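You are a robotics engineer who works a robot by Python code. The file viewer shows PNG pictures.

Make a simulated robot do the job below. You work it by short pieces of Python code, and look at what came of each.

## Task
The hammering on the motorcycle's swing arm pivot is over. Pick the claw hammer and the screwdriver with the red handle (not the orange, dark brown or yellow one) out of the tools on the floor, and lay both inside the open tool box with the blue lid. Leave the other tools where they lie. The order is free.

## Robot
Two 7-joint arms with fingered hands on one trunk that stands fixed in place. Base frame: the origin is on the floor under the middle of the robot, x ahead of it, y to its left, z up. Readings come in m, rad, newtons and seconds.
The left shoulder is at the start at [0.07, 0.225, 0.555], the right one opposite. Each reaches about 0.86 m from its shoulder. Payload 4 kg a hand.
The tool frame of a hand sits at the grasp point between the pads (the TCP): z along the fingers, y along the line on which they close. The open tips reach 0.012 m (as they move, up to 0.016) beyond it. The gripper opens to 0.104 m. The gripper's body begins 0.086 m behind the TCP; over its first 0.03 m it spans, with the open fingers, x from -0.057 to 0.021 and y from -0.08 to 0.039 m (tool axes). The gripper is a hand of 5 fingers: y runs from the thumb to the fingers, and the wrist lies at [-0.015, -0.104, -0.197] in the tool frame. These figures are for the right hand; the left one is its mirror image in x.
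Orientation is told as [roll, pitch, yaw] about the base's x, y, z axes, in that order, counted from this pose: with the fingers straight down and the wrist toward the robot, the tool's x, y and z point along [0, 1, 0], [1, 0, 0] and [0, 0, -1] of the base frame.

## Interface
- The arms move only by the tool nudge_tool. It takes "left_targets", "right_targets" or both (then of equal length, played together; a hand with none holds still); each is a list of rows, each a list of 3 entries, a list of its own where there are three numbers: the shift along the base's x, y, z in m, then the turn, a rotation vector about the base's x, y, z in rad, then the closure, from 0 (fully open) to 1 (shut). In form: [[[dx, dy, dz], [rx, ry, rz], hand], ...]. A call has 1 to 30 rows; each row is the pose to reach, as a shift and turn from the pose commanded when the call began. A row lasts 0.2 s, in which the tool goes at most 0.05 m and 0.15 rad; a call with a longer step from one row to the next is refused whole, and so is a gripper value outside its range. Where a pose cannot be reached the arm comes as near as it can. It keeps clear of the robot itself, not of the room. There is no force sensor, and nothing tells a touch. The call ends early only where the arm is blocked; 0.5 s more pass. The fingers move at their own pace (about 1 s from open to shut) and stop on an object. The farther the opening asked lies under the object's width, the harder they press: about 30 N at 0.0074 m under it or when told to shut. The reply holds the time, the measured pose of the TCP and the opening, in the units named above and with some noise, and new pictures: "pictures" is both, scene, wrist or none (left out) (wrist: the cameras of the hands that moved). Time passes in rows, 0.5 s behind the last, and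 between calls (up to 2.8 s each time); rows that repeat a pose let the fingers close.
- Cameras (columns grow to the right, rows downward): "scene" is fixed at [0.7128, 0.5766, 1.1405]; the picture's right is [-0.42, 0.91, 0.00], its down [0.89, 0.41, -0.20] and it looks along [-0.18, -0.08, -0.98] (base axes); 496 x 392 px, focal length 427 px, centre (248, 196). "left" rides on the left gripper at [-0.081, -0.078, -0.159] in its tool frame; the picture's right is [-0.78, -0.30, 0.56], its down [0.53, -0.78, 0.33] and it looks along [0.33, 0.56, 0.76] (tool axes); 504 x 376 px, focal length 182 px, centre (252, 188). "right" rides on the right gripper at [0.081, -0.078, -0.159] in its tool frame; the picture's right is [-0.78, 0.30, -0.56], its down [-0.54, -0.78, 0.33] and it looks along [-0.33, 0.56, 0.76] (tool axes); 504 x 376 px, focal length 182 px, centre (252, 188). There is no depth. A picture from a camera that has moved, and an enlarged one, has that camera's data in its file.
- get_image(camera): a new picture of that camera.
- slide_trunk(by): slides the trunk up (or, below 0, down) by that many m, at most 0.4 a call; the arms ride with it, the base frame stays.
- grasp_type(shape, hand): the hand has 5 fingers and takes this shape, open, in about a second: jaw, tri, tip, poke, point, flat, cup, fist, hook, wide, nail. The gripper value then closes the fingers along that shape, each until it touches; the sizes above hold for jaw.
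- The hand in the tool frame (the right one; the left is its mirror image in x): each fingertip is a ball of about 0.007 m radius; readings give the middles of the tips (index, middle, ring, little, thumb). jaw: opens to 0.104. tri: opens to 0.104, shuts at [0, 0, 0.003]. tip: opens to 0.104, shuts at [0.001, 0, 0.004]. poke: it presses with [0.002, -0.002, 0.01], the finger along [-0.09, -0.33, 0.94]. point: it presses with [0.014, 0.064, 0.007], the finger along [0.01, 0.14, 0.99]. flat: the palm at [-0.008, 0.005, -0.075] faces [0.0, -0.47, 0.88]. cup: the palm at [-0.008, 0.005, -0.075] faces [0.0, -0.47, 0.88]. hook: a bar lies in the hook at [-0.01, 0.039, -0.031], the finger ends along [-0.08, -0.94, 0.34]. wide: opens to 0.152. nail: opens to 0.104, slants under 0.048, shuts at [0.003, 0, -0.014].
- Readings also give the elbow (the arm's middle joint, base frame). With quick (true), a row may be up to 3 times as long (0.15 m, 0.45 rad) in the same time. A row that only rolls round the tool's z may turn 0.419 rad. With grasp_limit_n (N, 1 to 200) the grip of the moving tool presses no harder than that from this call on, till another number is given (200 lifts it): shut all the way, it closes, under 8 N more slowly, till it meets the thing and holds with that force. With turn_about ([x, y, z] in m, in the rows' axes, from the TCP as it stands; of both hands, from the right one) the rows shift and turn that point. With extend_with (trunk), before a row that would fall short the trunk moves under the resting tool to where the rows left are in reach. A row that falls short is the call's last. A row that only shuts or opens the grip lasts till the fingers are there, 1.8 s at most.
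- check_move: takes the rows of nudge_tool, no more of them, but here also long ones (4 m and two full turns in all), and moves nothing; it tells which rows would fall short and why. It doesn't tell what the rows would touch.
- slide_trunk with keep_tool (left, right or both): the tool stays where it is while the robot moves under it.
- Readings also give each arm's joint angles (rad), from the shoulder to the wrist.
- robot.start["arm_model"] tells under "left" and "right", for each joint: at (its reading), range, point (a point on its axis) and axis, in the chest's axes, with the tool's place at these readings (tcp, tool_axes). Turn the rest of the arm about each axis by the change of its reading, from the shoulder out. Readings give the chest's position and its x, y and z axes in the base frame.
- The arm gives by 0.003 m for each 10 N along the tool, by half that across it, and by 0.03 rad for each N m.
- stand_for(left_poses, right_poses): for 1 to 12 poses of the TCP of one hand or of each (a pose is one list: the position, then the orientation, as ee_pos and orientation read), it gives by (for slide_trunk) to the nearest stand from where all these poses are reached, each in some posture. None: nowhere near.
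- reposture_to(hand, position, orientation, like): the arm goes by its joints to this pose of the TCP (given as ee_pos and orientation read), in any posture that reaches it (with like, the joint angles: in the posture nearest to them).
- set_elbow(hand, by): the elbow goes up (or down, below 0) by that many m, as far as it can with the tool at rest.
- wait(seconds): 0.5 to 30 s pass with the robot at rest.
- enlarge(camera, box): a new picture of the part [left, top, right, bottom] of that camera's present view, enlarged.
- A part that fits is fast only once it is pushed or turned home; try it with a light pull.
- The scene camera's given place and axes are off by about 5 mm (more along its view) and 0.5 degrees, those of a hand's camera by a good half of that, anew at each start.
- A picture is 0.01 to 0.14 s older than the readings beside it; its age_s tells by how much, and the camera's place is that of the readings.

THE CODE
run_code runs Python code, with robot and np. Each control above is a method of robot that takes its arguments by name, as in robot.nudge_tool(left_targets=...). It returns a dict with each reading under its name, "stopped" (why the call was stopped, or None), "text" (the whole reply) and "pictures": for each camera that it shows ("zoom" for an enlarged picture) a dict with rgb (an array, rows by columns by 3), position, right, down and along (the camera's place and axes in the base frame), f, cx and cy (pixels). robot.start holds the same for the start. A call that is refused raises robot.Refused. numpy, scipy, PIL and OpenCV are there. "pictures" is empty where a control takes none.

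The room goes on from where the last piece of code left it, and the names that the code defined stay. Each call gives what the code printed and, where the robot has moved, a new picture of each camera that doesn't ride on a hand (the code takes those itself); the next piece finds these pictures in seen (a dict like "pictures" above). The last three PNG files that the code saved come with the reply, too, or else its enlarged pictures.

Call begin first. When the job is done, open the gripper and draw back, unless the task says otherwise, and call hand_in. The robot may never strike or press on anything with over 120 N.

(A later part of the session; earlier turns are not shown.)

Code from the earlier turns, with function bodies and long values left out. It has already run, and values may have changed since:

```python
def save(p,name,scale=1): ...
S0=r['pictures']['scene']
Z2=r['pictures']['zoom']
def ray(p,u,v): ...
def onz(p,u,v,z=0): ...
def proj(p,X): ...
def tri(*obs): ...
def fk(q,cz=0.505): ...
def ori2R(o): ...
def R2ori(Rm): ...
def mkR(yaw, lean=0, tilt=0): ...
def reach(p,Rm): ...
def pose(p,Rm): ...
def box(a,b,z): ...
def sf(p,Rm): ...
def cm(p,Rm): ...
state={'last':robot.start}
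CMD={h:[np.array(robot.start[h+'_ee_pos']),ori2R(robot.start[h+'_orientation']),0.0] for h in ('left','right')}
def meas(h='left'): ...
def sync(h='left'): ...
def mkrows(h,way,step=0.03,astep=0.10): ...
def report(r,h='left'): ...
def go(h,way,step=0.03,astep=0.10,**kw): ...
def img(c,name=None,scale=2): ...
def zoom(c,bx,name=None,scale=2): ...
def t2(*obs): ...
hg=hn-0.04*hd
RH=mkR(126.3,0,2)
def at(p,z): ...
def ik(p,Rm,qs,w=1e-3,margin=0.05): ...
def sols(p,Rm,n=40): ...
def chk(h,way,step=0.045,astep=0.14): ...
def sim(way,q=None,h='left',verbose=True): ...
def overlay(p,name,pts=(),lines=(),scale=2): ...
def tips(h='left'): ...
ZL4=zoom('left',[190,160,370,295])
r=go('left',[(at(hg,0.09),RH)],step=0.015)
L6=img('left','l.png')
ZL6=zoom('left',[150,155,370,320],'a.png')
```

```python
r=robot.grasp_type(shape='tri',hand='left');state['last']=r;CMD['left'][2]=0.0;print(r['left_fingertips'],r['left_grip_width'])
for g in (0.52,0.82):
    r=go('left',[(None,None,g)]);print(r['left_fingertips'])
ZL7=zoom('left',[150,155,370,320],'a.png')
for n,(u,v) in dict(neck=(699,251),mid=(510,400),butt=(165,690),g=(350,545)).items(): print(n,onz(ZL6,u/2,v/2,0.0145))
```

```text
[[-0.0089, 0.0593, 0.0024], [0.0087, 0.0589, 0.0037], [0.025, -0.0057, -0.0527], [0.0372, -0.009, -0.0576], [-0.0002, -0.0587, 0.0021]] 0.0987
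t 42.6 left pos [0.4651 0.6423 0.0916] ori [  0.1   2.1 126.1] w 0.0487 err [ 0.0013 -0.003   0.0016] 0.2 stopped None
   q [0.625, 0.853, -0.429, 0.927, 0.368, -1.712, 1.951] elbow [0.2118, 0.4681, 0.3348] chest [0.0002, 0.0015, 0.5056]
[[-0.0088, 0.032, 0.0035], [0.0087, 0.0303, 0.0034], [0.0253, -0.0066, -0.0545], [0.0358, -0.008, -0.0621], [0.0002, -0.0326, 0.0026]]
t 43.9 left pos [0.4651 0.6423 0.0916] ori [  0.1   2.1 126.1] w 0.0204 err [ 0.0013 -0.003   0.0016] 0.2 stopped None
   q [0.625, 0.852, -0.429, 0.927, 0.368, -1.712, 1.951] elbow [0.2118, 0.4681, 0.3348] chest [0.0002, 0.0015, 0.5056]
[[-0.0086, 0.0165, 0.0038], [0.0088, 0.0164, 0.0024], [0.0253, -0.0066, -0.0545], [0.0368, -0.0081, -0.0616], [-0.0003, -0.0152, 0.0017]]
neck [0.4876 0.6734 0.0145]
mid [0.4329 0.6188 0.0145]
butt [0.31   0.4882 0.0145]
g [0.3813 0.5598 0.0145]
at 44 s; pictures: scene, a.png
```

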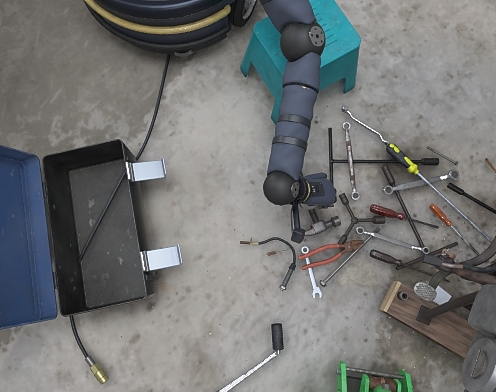

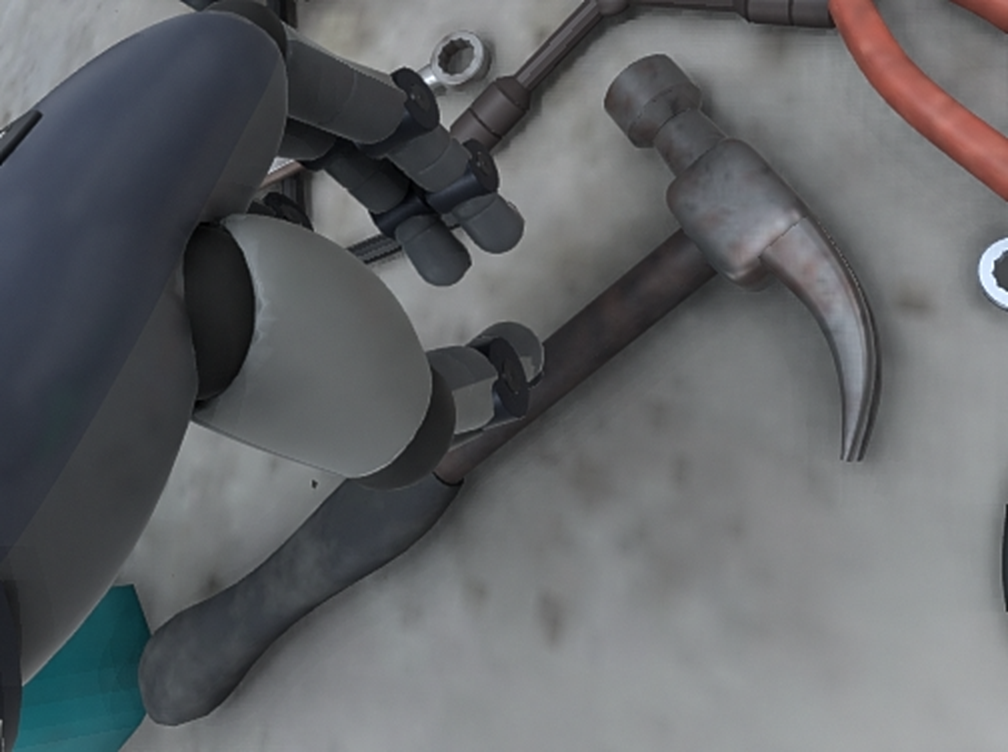

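```python
hn=np.array([0.4876,0.6734,0.0145]);th=46.2;hd=np.array([np.cos(np.radians(th)),np.sin(np.radians(th)),0]);hnv=np.array([-hd[1],hd[0],0])
hg=hn-0.08*hd;RH=mkR(th+90,0,0)
way=[(at(hg,0.08),RH,0.5),(at(hg,0.045),RH,0.5)]
if chk('left',way+[(at(hg,0.012),RH)]):
    r=go('left',way,step=0.015)
    ZL4=zoom('left',[190,160,370,295]);overlay(ZL4,'o.png',tips()+[hg,hn],[(hn,hn-0.26*hd)])
```

```text
4 every row is in reach
t 45.6 left pos [0.4329 0.6124 0.0459] ori [  0.    0.2 136. ] w 0.0509 err [ 0.0007 -0.0033  0.0009] 0.3 stopped None
   q [0.518, 0.792, -0.387, 0.951, 0.353, -1.772, 2.162] elbow [0.2025, 0.4549, 0.3096] chest [0.0002, 0.0015, 0.5056]
at 46 s; pictures: scene, o.png
```

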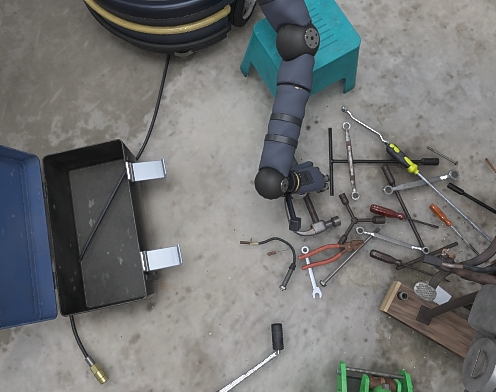

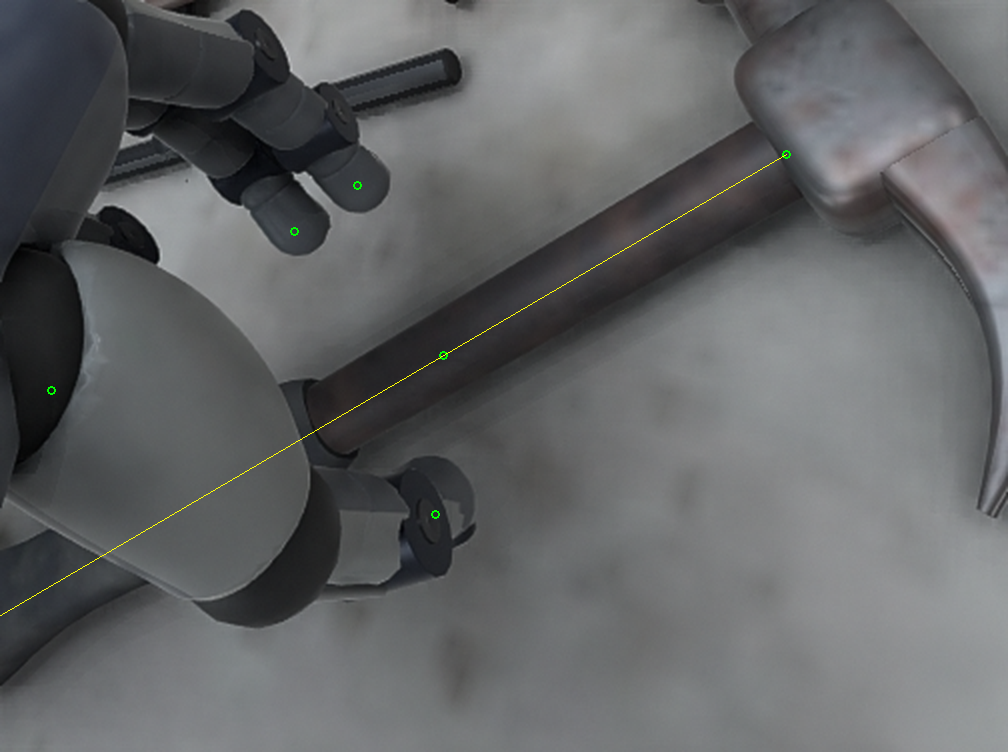

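```python
r=robot.set_elbow(hand='left',by=0.03);state['last']=r;report(r)
def settle(tgt,Rm,n=2,h='left',gain=(0.7,0.7,0.8),tol=0.001):
    for i in range(n):
        p,_=meas(h);e=np.array(tgt)-p
        if np.abs(e).max()<tol: break
        go(h,[(CMD[h][0]+e*np.array(gain),Rm)],step=0.004)
r=go('left',[(at(hg,0.018),RH)],step=0.008)
settle(at(hg,0.0118),RH,2)
print(np.array(tips()))
r=go('left',[(None,None,0.7),(None,None,0.8),(None,None,1.0),(None,None,1.0)]);print(r['left_fingertips'])
ZLgrip=zoom('left',[190,160,410,325],'a.png')
r=go('left',[(CMD['left'][0]+np.array([0,0,0.025]),RH)],step=0.005);print(r['left_fingertips'])
ZL5=zoom('left',[190,160,410,325],'b.png')
```

```text
t 46.6 left pos [0.4331 0.6122 0.0461] ori [  0.1   0.1 136. ] w 0.0509 err [ 0.0009 -0.0035  0.0011] 0.3 stopped None
   q [0.62, 0.901, -0.721, 0.953, 0.625, -1.71, 2.285] elbow [0.2082, 0.4725, 0.3402] chest [0.0002, 0.0015, 0.5053]
t 47.6 left pos [0.4323 0.6142 0.0204] ori [  0.2   0.1 136. ] w 0.0509 err [ 0.0001 -0.0015  0.0024] 0.3 stopped None
   q [0.623, 0.848, -0.728, 0.853, 0.597, -1.642, 2.271] elbow [0.2143, 0.4642, 0.3277] chest [0.0002, 0.0016, 0.5053]
t 48.5 left pos [0.4317 0.6147 0.0124] ori [  0.1   0.2 136. ] w 0.0509 err [-0.0005 -0.002   0.0013] 0.3 stopped None
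   q [0.625, 0.833, -0.731, 0.82, 0.59, -1.62, 2.264] elbow [0.2157, 0.46, 0.3257] chest [0.0002, 0.0015, 0.5053]
[[0.4142 0.6444 0.0082]
 [0.4021 0.6313 0.008 ]
 [0.4188 0.5921 0.067 ]
 [0.4125 0.5835 0.0749]
 [0.4571 0.5921 0.0097]]
t 51.5 left pos [0.4337 0.6147 0.0124] ori [  0.1   0.1 135.8] w 0.0148 err [ 0.0015 -0.002   0.0013] 0.4 stopped None
   q [0.628, 0.829, -0.733, 0.815, 0.586, -1.618, 2.262] elbow [0.2184, 0.4555, 0.327] chest [0.0003, 0.0017, 0.5053]
[[-0.0077, 0.0135, 0.0035], [0.0088, 0.0132, 0.0033], [0.0251, -0.0044, -0.0653], [0.0371, -0.0059, -0.0704], [-0.0015, -0.0116, 0.0009]]
t 53.0 left pos [0.4324 0.6155 0.0373] ori [  0.3   0.1 136.1] w 0.0145 err [ 0.0002 -0.0012  0.0012] 0.3 stopped None
   q [0.618, 0.881, -0.709, 0.915, 0.606, -1.689, 2.269] elbow [0.2133, 0.4715, 0.3343] chest [0.0003, 0.0018, 0.5053]
[[-0.0069, 0.0141, 0.0029], [0.0096, 0.0121, 0.0029], [0.0251, -0.0044, -0.0653], [0.0365, -0.0063, -0.0702], [-0.0016, -0.0113, 0.0015]]
at 53 s; pictures: scene, a.png, b.png
```

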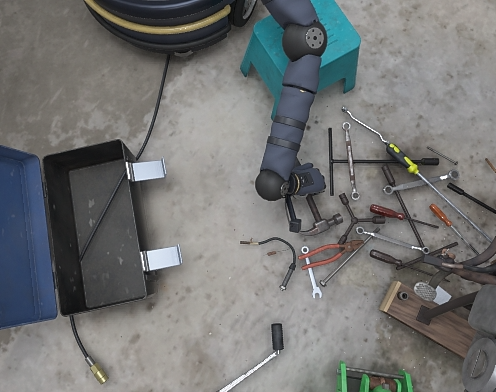

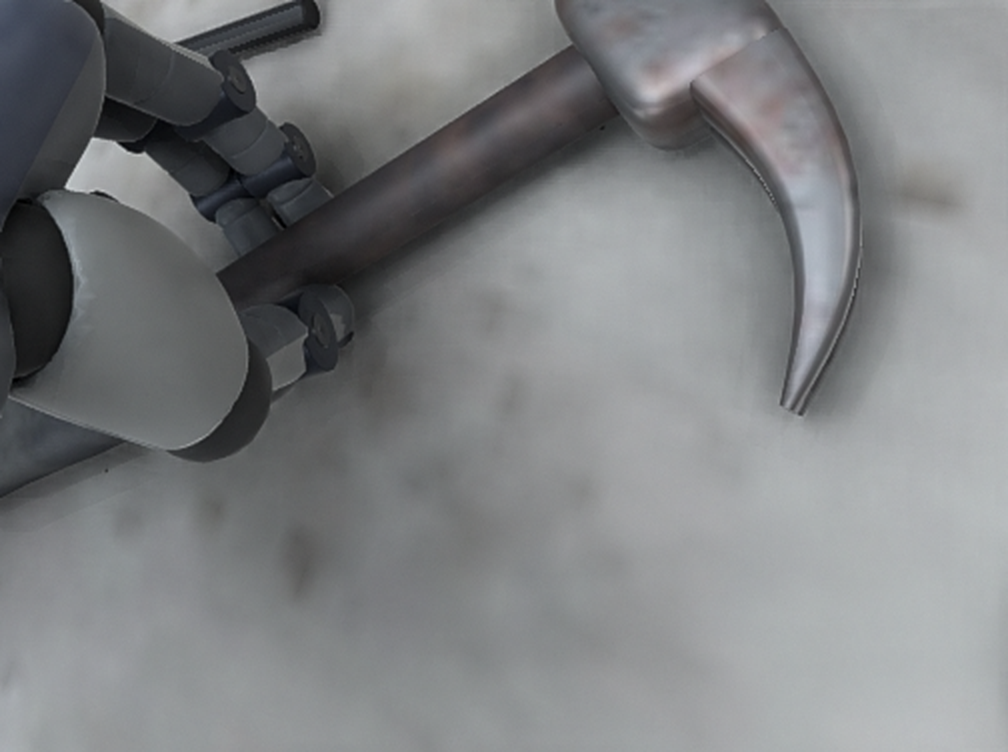

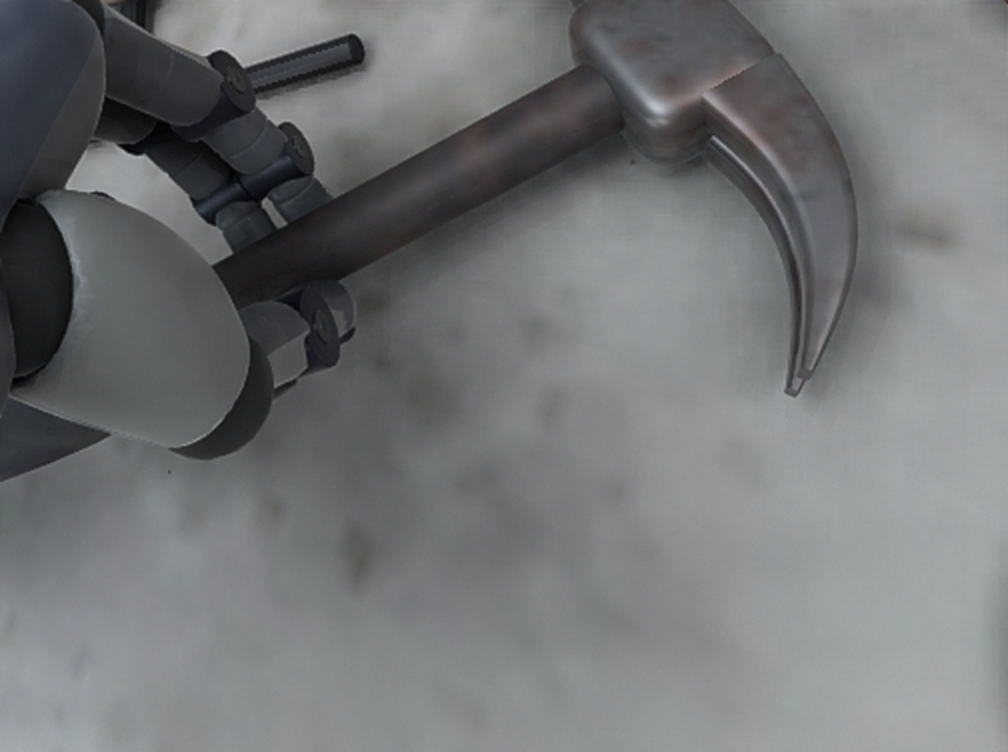

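```python
def onsphere(p,u,v,c,rad):
    o,d=ray(p,u,v);b=d@(c-o);disc=b*b-((c-o)@(c-o)-rad*rad)
    if disc<0: return None
    return o+d*(b-np.sqrt(disc)),o+d*(b+np.sqrt(disc))
Za=zoom('left',[230,130,400,270],'a.png');Zs=zoom('scene',[270,170,370,250],'b.png');Lx=img('left','l.png')
```

```text
at 53 s; pictures: a.png, b.png, l.png
```

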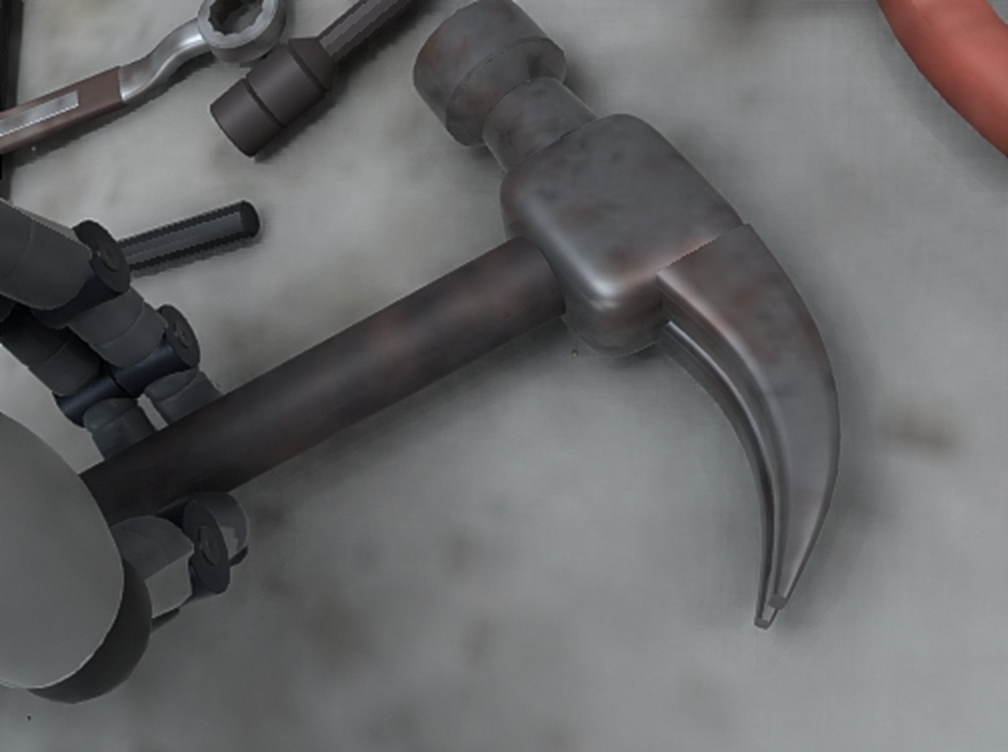

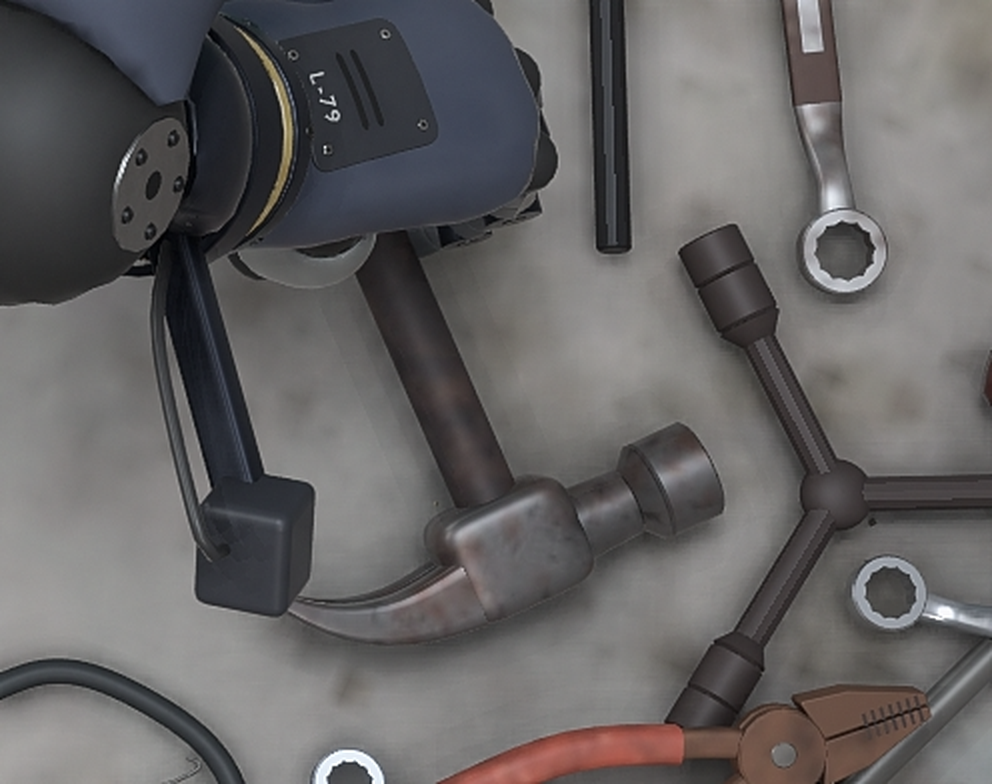

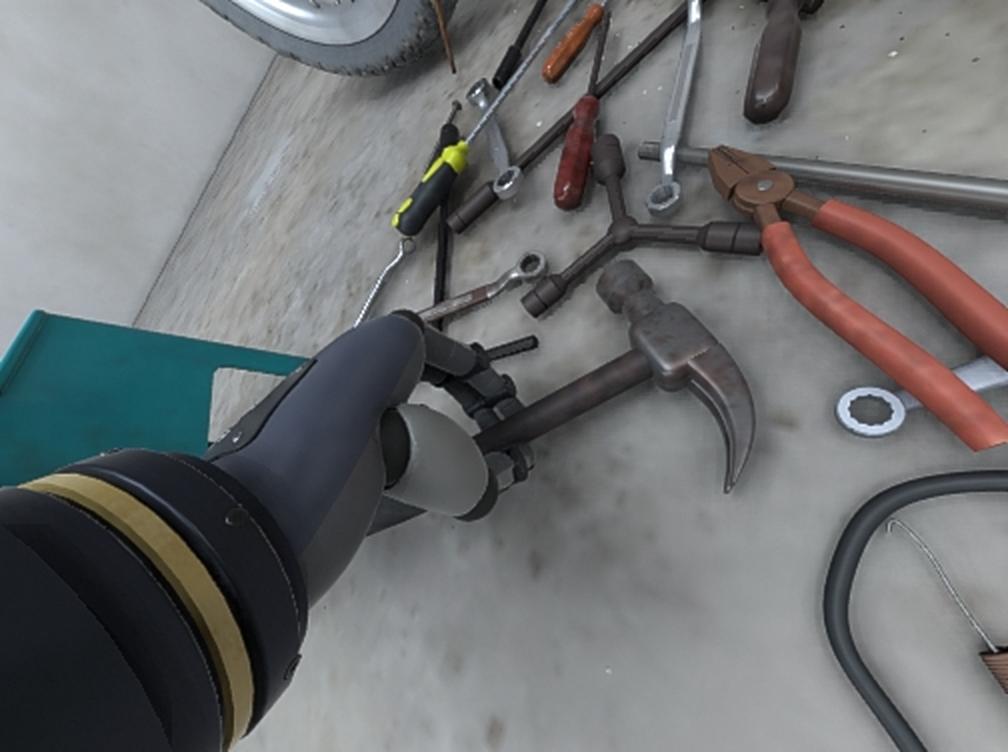

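```python
print('neck',t2((Za,535,278),(Zs,484,492)))
print('claw root',t2((Za,748,226),(Zs,488,620)))
print('claw root2',t2((Za,657,272),(Zs,463,568)))
c=meas()[0]+np.array([0,0,0.003])
print(onsphere(Za,535/2,278/2,c,0.081))
print(onz(Za,535/2,278/2,0.018),onz(Zs,484/2,492/2,0.018))
```

```text
neck (array([0.4838, 0.6767, 0.0192]), [0.0037, 0.0037])
claw root (array([0.5136, 0.6944, 0.0083]), [0.0029, 0.0029])
claw root2 (array([0.5042, 0.681 , 0.0172]), [0.0038, 0.0038])
(array([0.496 , 0.6615, 0.0605]), array([0.4786, 0.6764, 0.0136]))
[0.4802 0.675  0.018 ] [0.4866 0.679  0.018 ]
at 53 s; pictures: none, as the robot has not moved
```

```python
r=go('left',[(CMD['left'][0]+np.array([0,0,-0.024]),RH)],step=0.005)
r=go('left',[(None,None,0.85),(None,None,0.75),(None,None,0.65),(None,None,0.55)])
r=go('left',[(CMD['left'][0]+np.array([0,0,0.004])+0.019*hd,RH)],step=0.007)
ZL4=zoom('left',[190,160,370,295]);overlay(ZL4,'o.png',tips()+[hg,hn],[(hn,hn-0.26*hd)])
```

```text
t 54.3 left pos [0.4308 0.6146 0.0143] ori [  0.1  -0.1 136. ] w 0.0141 err [-0.0014 -0.0021  0.0022] 0.3 stopped None
   q [0.616, 0.836, -0.717, 0.834, 0.581, -1.627, 2.267] elbow [0.2143, 0.4627, 0.3268] chest [0.0003, 0.0017, 0.5053]
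t 56.8 left pos [0.4308 0.6146 0.014 ] ori [  0.1  -0.1 136. ] w 0.0454 err [-0.0014 -0.0021  0.0019] 0.3 stopped None
   q [0.616, 0.834, -0.717, 0.829, 0.581, -1.625, 2.264] elbow [0.2141, 0.4571, 0.3243] chest [0.0002, 0.0015, 0.5053]
t 57.8 left pos [0.4448 0.6288 0.0187] ori [  0.2   0.2 136.1] w 0.0454 err [-0.0005 -0.0016  0.0026] 0.3 stopped None
   q [0.702, 0.791, -0.731, 0.681, 0.55, -1.581, 2.192] elbow [0.2366, 0.4505, 0.3333] chest [0.0002, 0.0015, 0.5053]
at 58 s; pictures: scene, o.png
```

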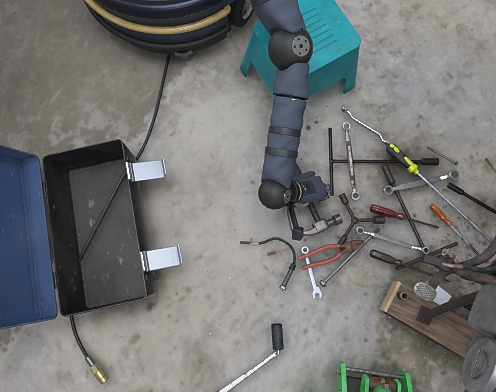

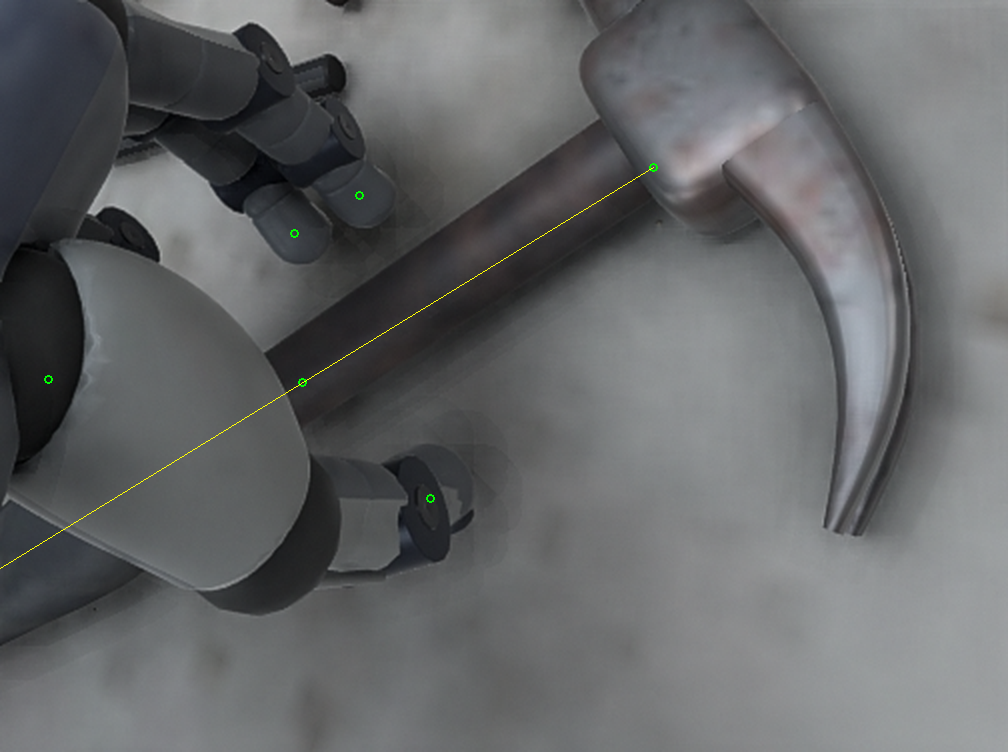

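```python
hg=hn-0.061*hd+0.001*hnv;RH=mkR(th+91.5,0,0)
settle(at(hg,0.0118),RH,2)
print(np.array(tips()))
r=go('left',[(None,None,0.7),(None,None,0.8),(None,None,1.0),(None,None,1.0)]);print(r['left_fingertips'])
ZLgrip=zoom('left',[190,150,410,315],'a.png')
r=go('left',[(CMD['left'][0]+np.array([0,0,0.025]),RH)],step=0.005);print(r['left_fingertips'])
ZL5=zoom('left',[190,150,410,315],'b.png')
```

```text
t 58.6 left pos [0.4445 0.6294 0.0126] ori [  0.2   0.1 137.5] w 0.0454 err [-0.0007 -0.0019  0.002 ] 0.3 stopped None
   q [0.726, 0.763, -0.733, 0.607, 0.541, -1.562, 2.189] elbow [0.2444, 0.4442, 0.3288] chest [0.0002, 0.0015, 0.5053]
[[0.4271 0.6554 0.0071]
 [0.4154 0.6433 0.0082]
 [0.4325 0.6063 0.0682]
 [0.4262 0.5973 0.0744]
 [0.4687 0.608  0.0097]]
t 60.9 left pos [0.4447 0.6294 0.0113] ori [  0.2  -0.1 137.5] w 0.0141 err [-0.0005 -0.0019  0.0007] 0.3 stopped None
   q [0.726, 0.761, -0.733, 0.607, 0.541, -1.562, 2.19] elbow [0.2444, 0.4442, 0.3288] chest [0.0002, 0.0016, 0.5053]
[[-0.0086, 0.0128, 0.0034], [0.0081, 0.0138, 0.0021], [0.0248, -0.0051, -0.0633], [0.0367, -0.0068, -0.0682], [-0.0012, -0.0118, 0.0017]]
t 62.3 left pos [0.4456 0.6294 0.0373] ori [  0.4   0.  137.6] w 0.0137 err [ 0.0004 -0.0019  0.0017] 0.4 stopped None
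   q [0.712, 0.815, -0.712, 0.726, 0.555, -1.644, 2.201] elbow [0.2348, 0.4589, 0.3382] chest [0.0004, 0.0018, 0.5053]
[[-0.0086, 0.0128, 0.0034], [0.0065, 0.0129, 0.0027], [0.025, -0.0049, -0.0656], [0.0368, -0.0056, -0.0696], [-0.0012, -0.0118, 0.0017]]
at 62 s; pictures: scene, a.png, b.png
```

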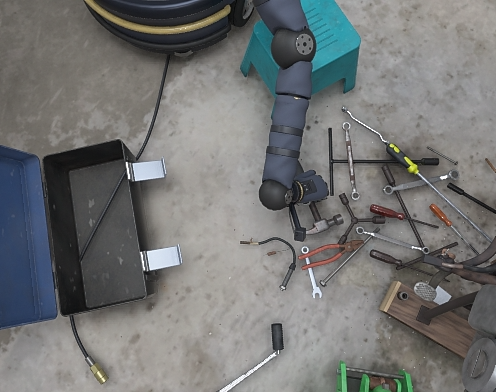

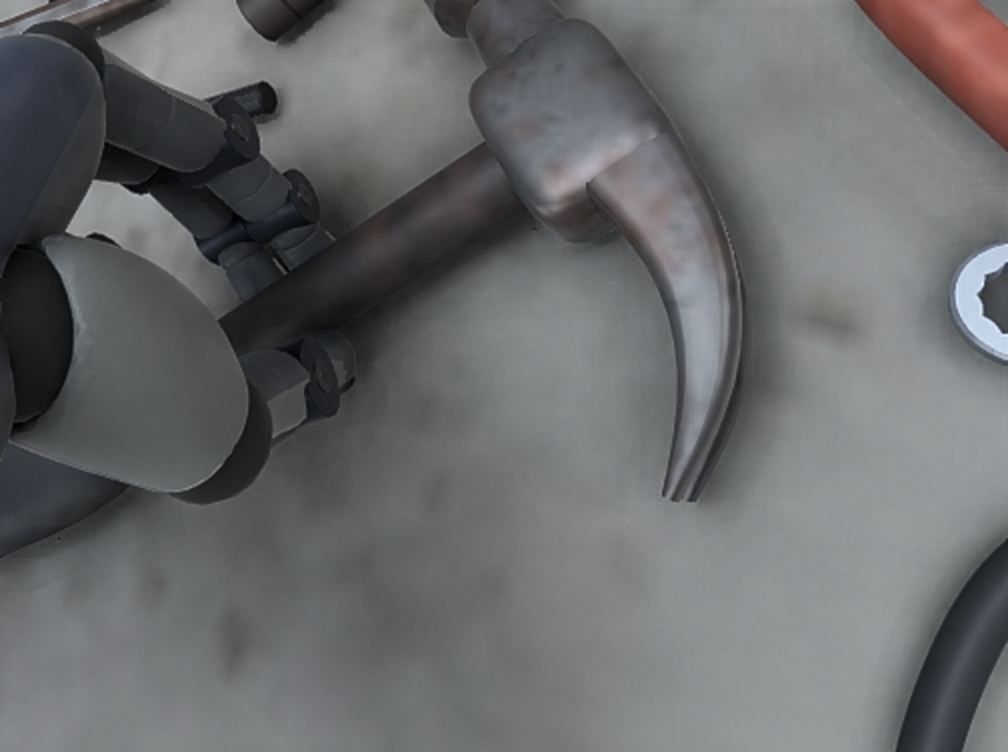

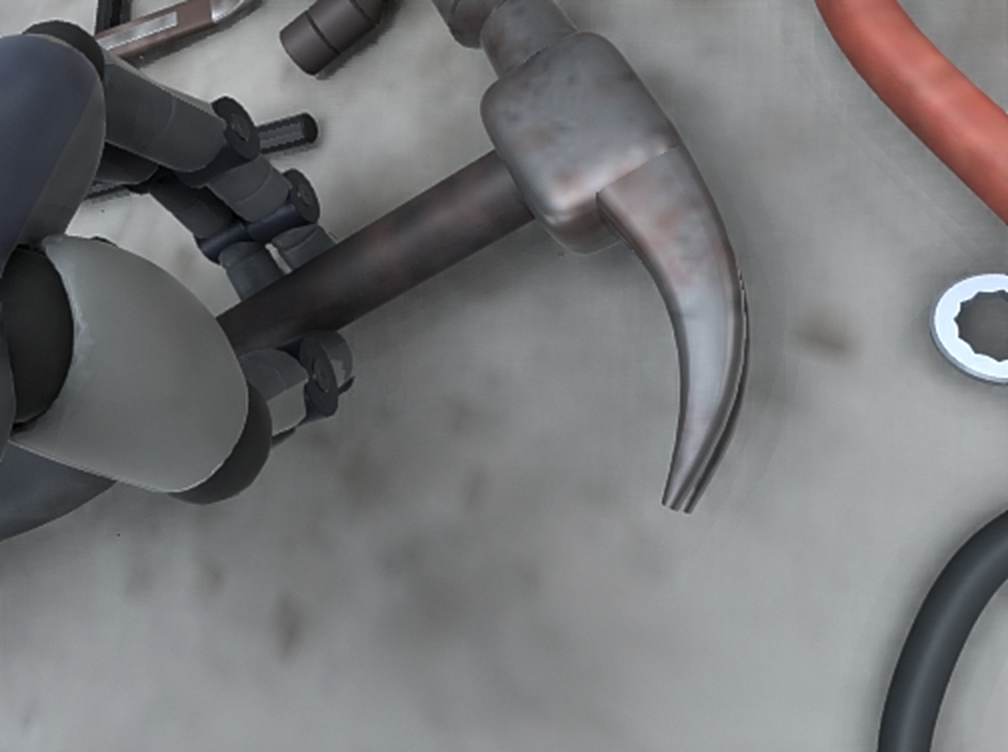

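```python
r=robot.wait(seconds=3);state['last']=r
Za=zoom('left',[190,150,410,315],'a.png')
r=go('left',[(CMD['left'][0]+np.array([0.004,0.002,0.025]),RH)],step=0.005);print(r['left_fingertips'])
Zb=zoom('left',[190,150,410,315],'b.png')
```

```text
t 66.8 left pos [0.4483 0.6326 0.0623] ori [  0.4   0.  137.6] w 0.0135 err [-0.0009 -0.0007  0.0017] 0.4 stopped None
   q [0.724, 0.864, -0.728, 0.805, 0.59, -1.702, 2.206] elbow [0.2312, 0.4687, 0.3474] chest [0.0004, 0.0018, 0.5057]
[[-0.0098, 0.0142, 0.0037], [0.0118, 0.013, 0.003], [0.025, -0.0049, -0.0656], [0.0368, -0.0056, -0.0696], [-0.001, -0.011, 0.0004]]
at 67 s; pictures: scene, a.png, b.png
```

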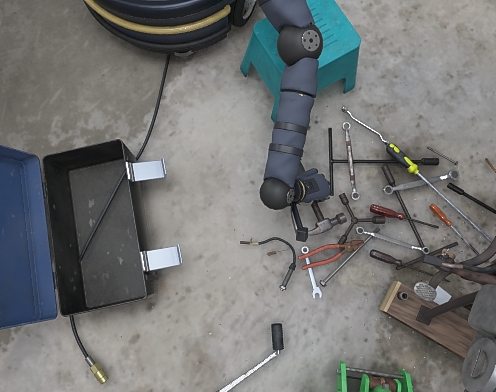

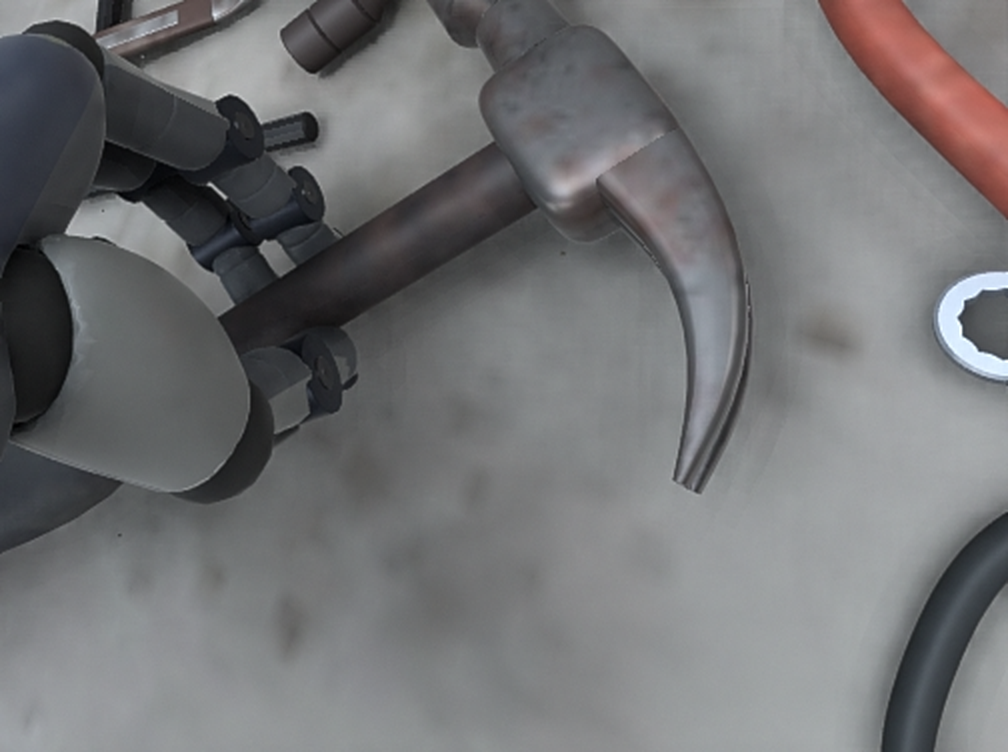

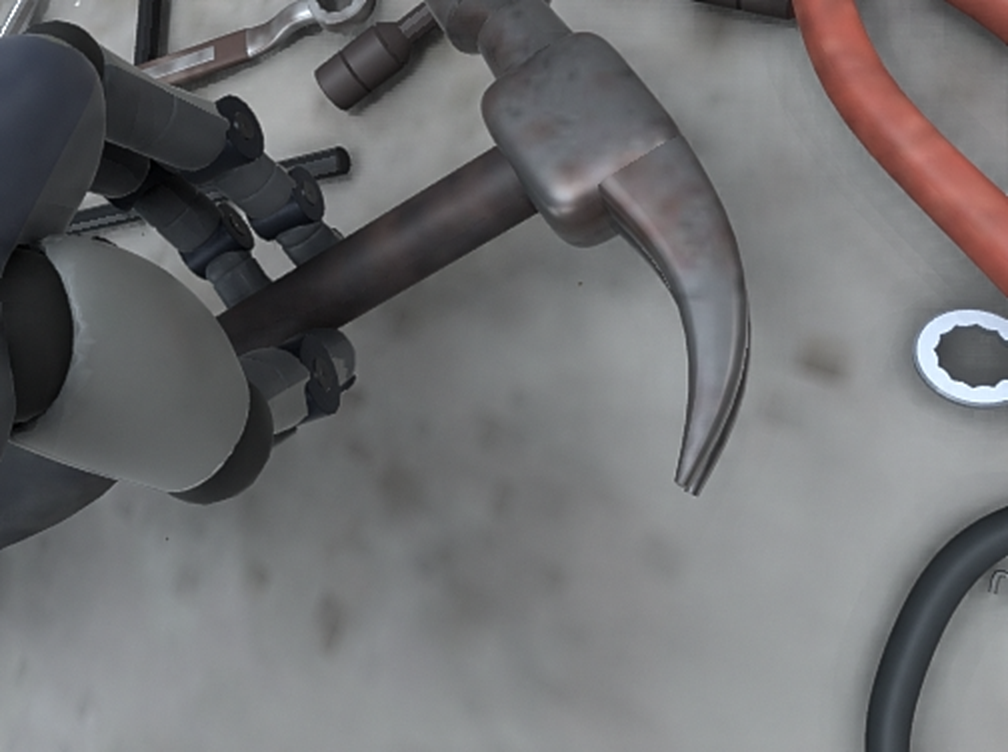

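```python
way=[([0.47,0.62,0.09],mkR(135)),([0.52,0.57,0.09],mkR(120)),([0.56,0.55,0.09],mkR(100)),([0.59,0.52,0.09],mkR(60))]
way2=[([0.60,0.49,0.10],mkR(10)),([0.61,0.46,0.12],mkR(-30)),([0.61,0.44,0.19],mkR(-55))]
way3=[(box(0.63,-0.30,0.19),mkR(-58,3,3)),(box(0.63,-0.305,0.017),mkR(-58,7,4))]
if chk('left',way+way2+way3,step=0.1,astep=0.25):
    r=go('left',way,step=0.015,astep=0.06);print(r['left_fingertips'])
    Zb=zoom('left',[190,150,410,315],'b.png')
```

```text
23 left hand would fall short: row 16, 17, 18, 19, 20, 21, 22, 23 (row 16: the arm is stretched; short by 0.019 m and 3.194 rad; another posture of the arm reaches the last pose; with extend_with the robot looks for a place from which the rows are in reach)
at 67 s; pictures: scene
```

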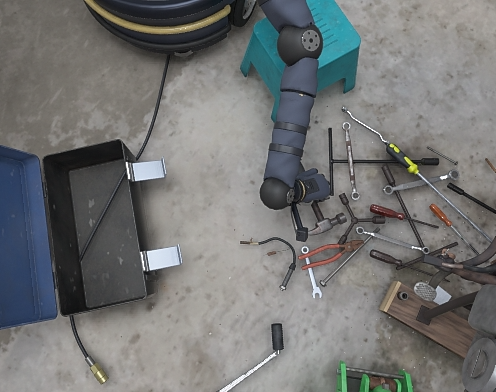

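```python
if chk('left',way):
    r=go('left',way,step=0.015,astep=0.06);print(r['left_fingertips'])
    Zb=zoom('left',[190,150,410,315],'b.png')
chk('left',way2+way3,step=0.06,astep=0.2)
```

```text
11 every row is in reach
t 72.5 left pos [0.5902 0.5193 0.0918] ori [ 0.1 -0.1 59.7] w 0.0145 err [ 0.0002 -0.0007  0.0018] 0.3 stopped None
   q [0.764, 0.925, -0.949, 1.232, 0.508, -1.211, 1.433] elbow [0.2258, 0.4803, 0.3642] chest [0.0006, 0.0004, 0.5059]
[[-0.0052, 0.0127, 0.0034], [0.0093, 0.0125, 0.0018], [0.025, -0.0049, -0.0656], [0.0368, -0.0056, -0.0696], [0.0035, -0.0094, 0.0021]]
21 every row is in reach
at 72 s; pictures: scene, b.png
```

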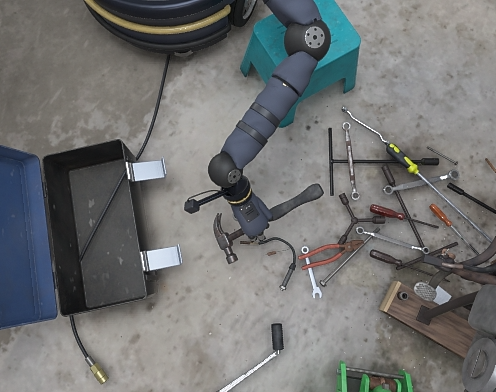

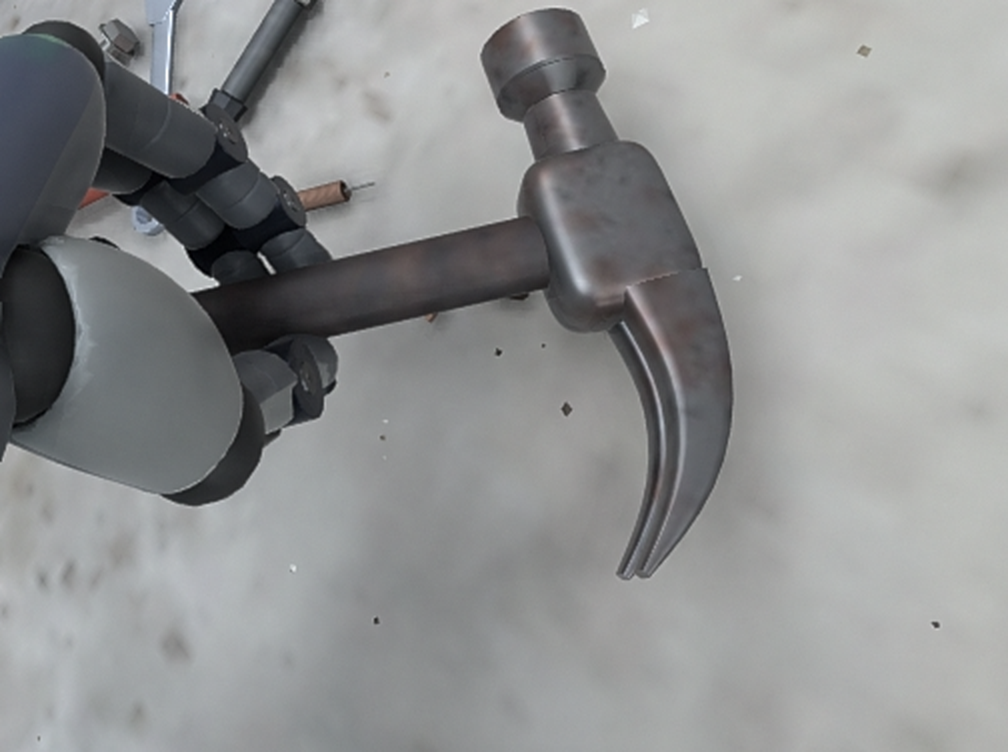

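```python
print('cable end',onz(S0,243,242,0.005),'latch tips',[onz(Z2,u/2,v/2,0.125) for u,v in ((581,130),(592,192),(638,444),(649,512))])
RP=mkR(15)
way=[([0.53,0.43,0.085],RP)]
if chk('left',way+[([0.53,0.43,0.012],RP)]):
    r=go('left',way,step=0.012,astep=0.06);print(r['left_fingertips'])
    Lx=img('left','l.png')
```

```text
cable end [0.6222 0.5202 0.005 ] latch tips [array([0.5231, 0.2575, 0.125 ]), array([0.5595, 0.2846, 0.125 ]), array([0.701 , 0.3909, 0.125 ]), array([0.738 , 0.4176, 0.125 ])]
8 every row is in reach
t 75.7 left pos [0.5291 0.4291 0.085 ] ori [ 0.2 -0.1 15. ] w 0.0145 err [-0.0009 -0.0009  0.    ] 0.2 stopped None
   q [0.609, 1.194, -1.049, 1.672, 0.613, -0.794, 1.044] elbow [0.1588, 0.5267, 0.3963] chest [0.0004, 0.0004, 0.5038]
[[-0.0052, 0.0127, 0.0034], [0.0094, 0.0111, 0.0018], [0.025, -0.0049, -0.0656], [0.0368, -0.0056, -0.0696], [0.0018, -0.0091, 0.0012]]
at 76 s; pictures: scene, l.png
```

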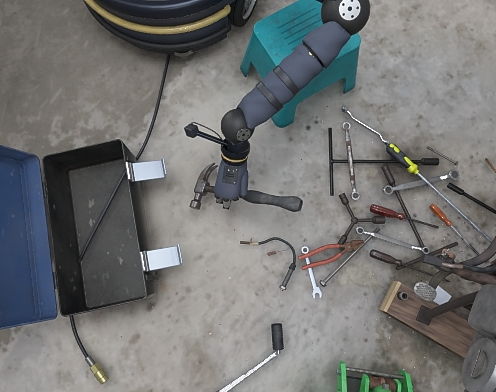

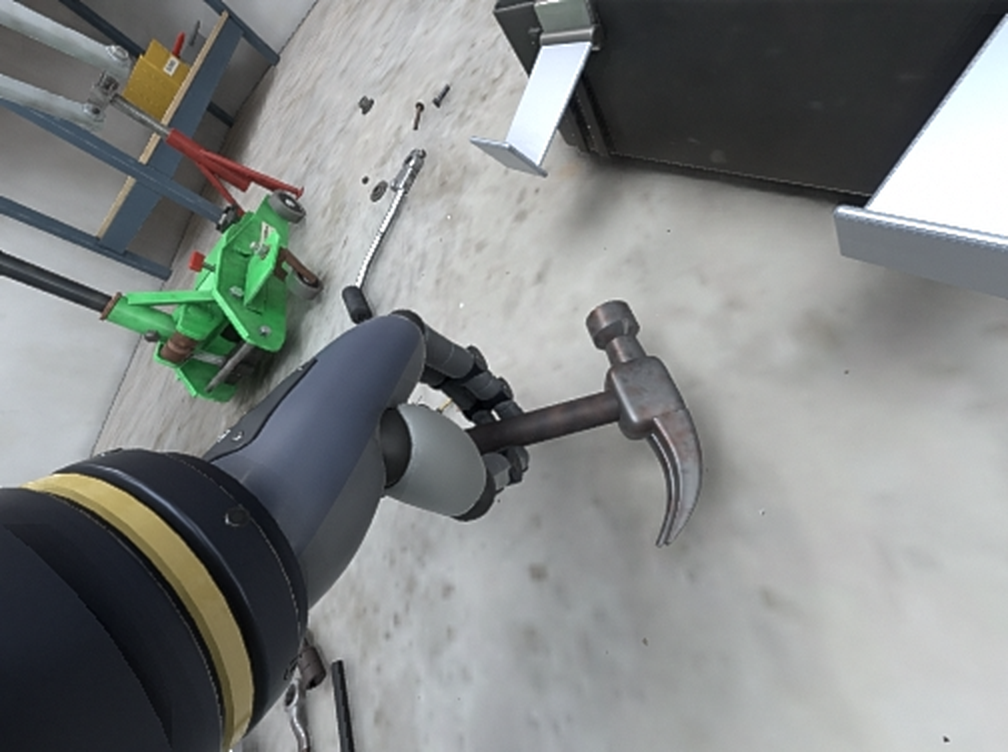

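```python
Za=zoom('left',[230,140,400,280],'a.png');Zs=zoom('scene',[180,140,310,240],'b.png');Rx=img('right','r.png')
```

```text
at 76 s; pictures: a.png, b.png, r.png
```

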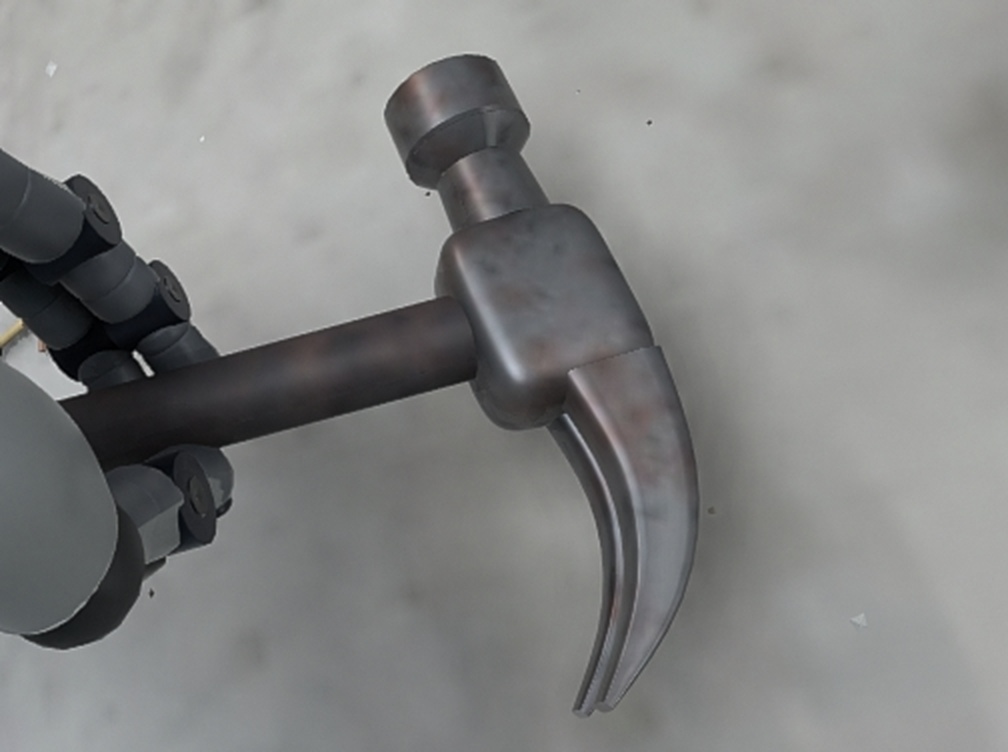

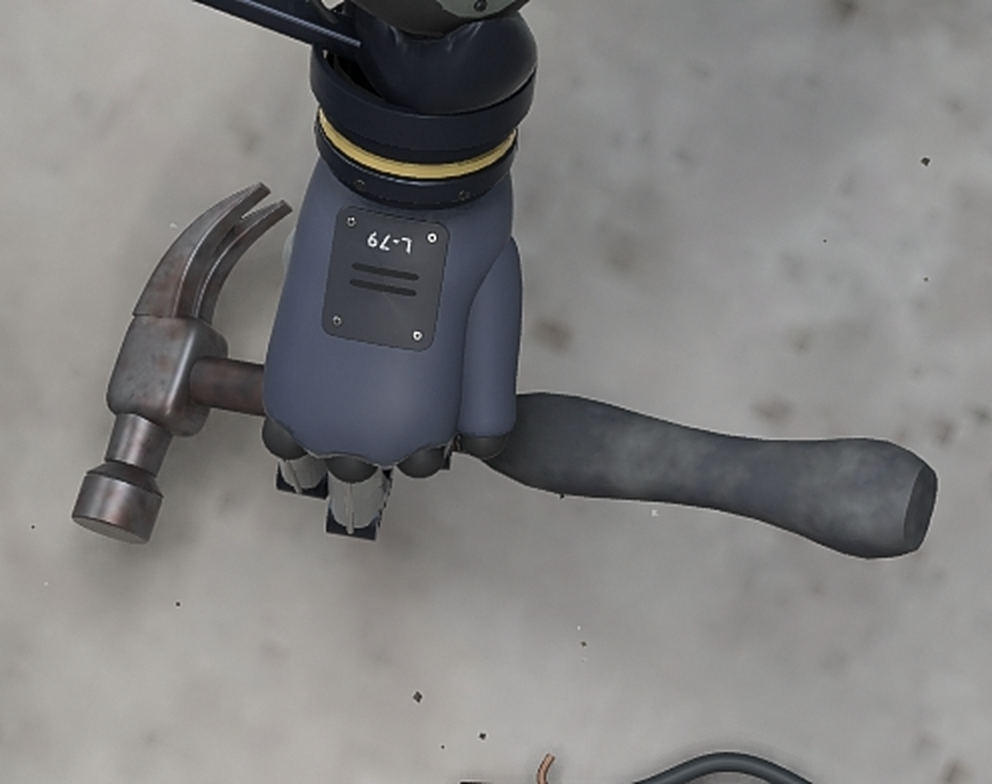

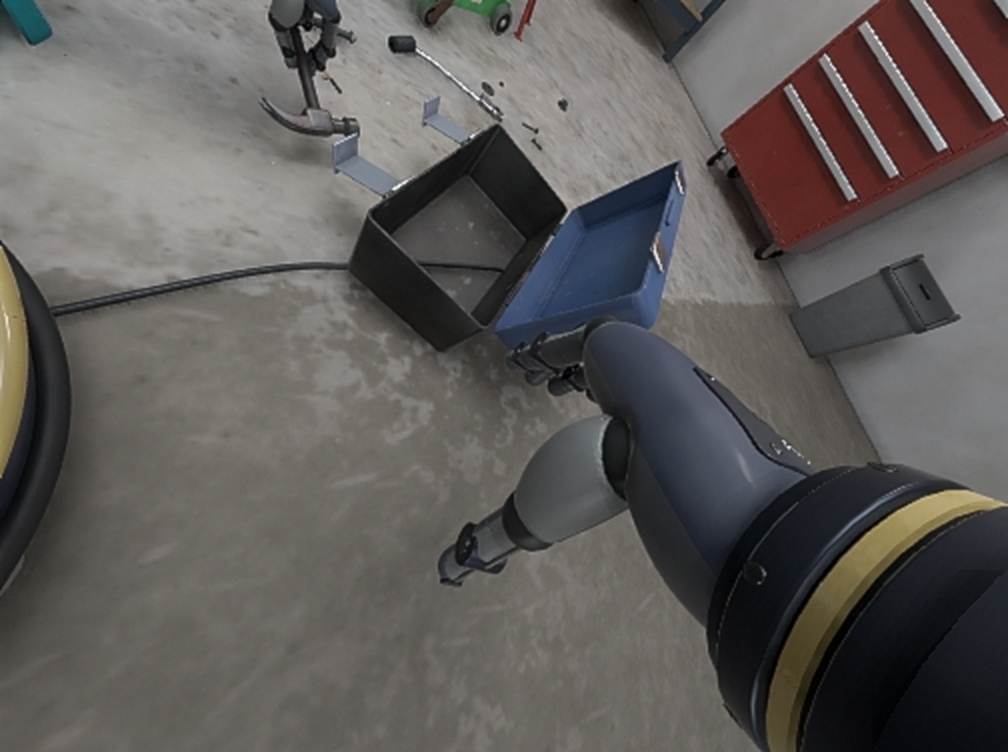

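```python
r=go('left',[([0.525,0.425,0.05],RP)],step=0.008)
r=go('left',[([0.525,0.425,0.014],RP)],step=0.004);print(r['left_fingertips'])
Za=zoom('left',[190,150,410,315],'a.png')
r=go('left',[(None,None,0.88),(None,None,0.8),(None,None,0.7),(None,None,0.55)])
Zb=zoom('left',[190,150,410,315],'b.png');Zs=zoom('scene',[180,140,310,240],'c.png')
```

```text
t 77.5 left pos [0.5244 0.4237 0.05  ] ori [ 0.1 -0.1 15. ] w 0.0146 err [-0.0006 -0.0013  0.    ] 0.1 stopped None
   q [0.552, 1.141, -1.056, 1.614, 0.529, -0.747, 1.093] elbow [0.1574, 0.5159, 0.3775] chest [0.0004, 0.0004, 0.5038]
t 79.8 left pos [0.5236 0.4238 0.0161] ori [ 0.2 -0.1 15.1] w 0.0023 err [-0.0014 -0.0012  0.0021] 0.2 stopped None
   q [0.531, 1.08, -1.084, 1.52, 0.466, -0.684, 1.124] elbow [0.166, 0.5089, 0.3638] chest [0.0016, -0.0001, 0.5066]
[[-0.0099, 0.0055, 0.0024], [0.0088, 0.0013, 0.001], [0.025, -0.0049, -0.0656], [0.0368, -0.0056, -0.0696], [-0.0015, -0.0008, -0.0003]]
t 82.7 left pos [0.5241 0.4238 0.0158] ori [ 0.1 -0.2 15.1] w 0.0462 err [-0.0009 -0.0012  0.0018] 0.2 stopped None
   q [0.529, 1.079, -1.082, 1.517, 0.466, -0.679, 1.124] elbow [0.1646, 0.5075, 0.362] chest [0.0014, -0.0003, 0.5066]
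at 83 s; pictures: scene, a.png, b.png, c.png
```

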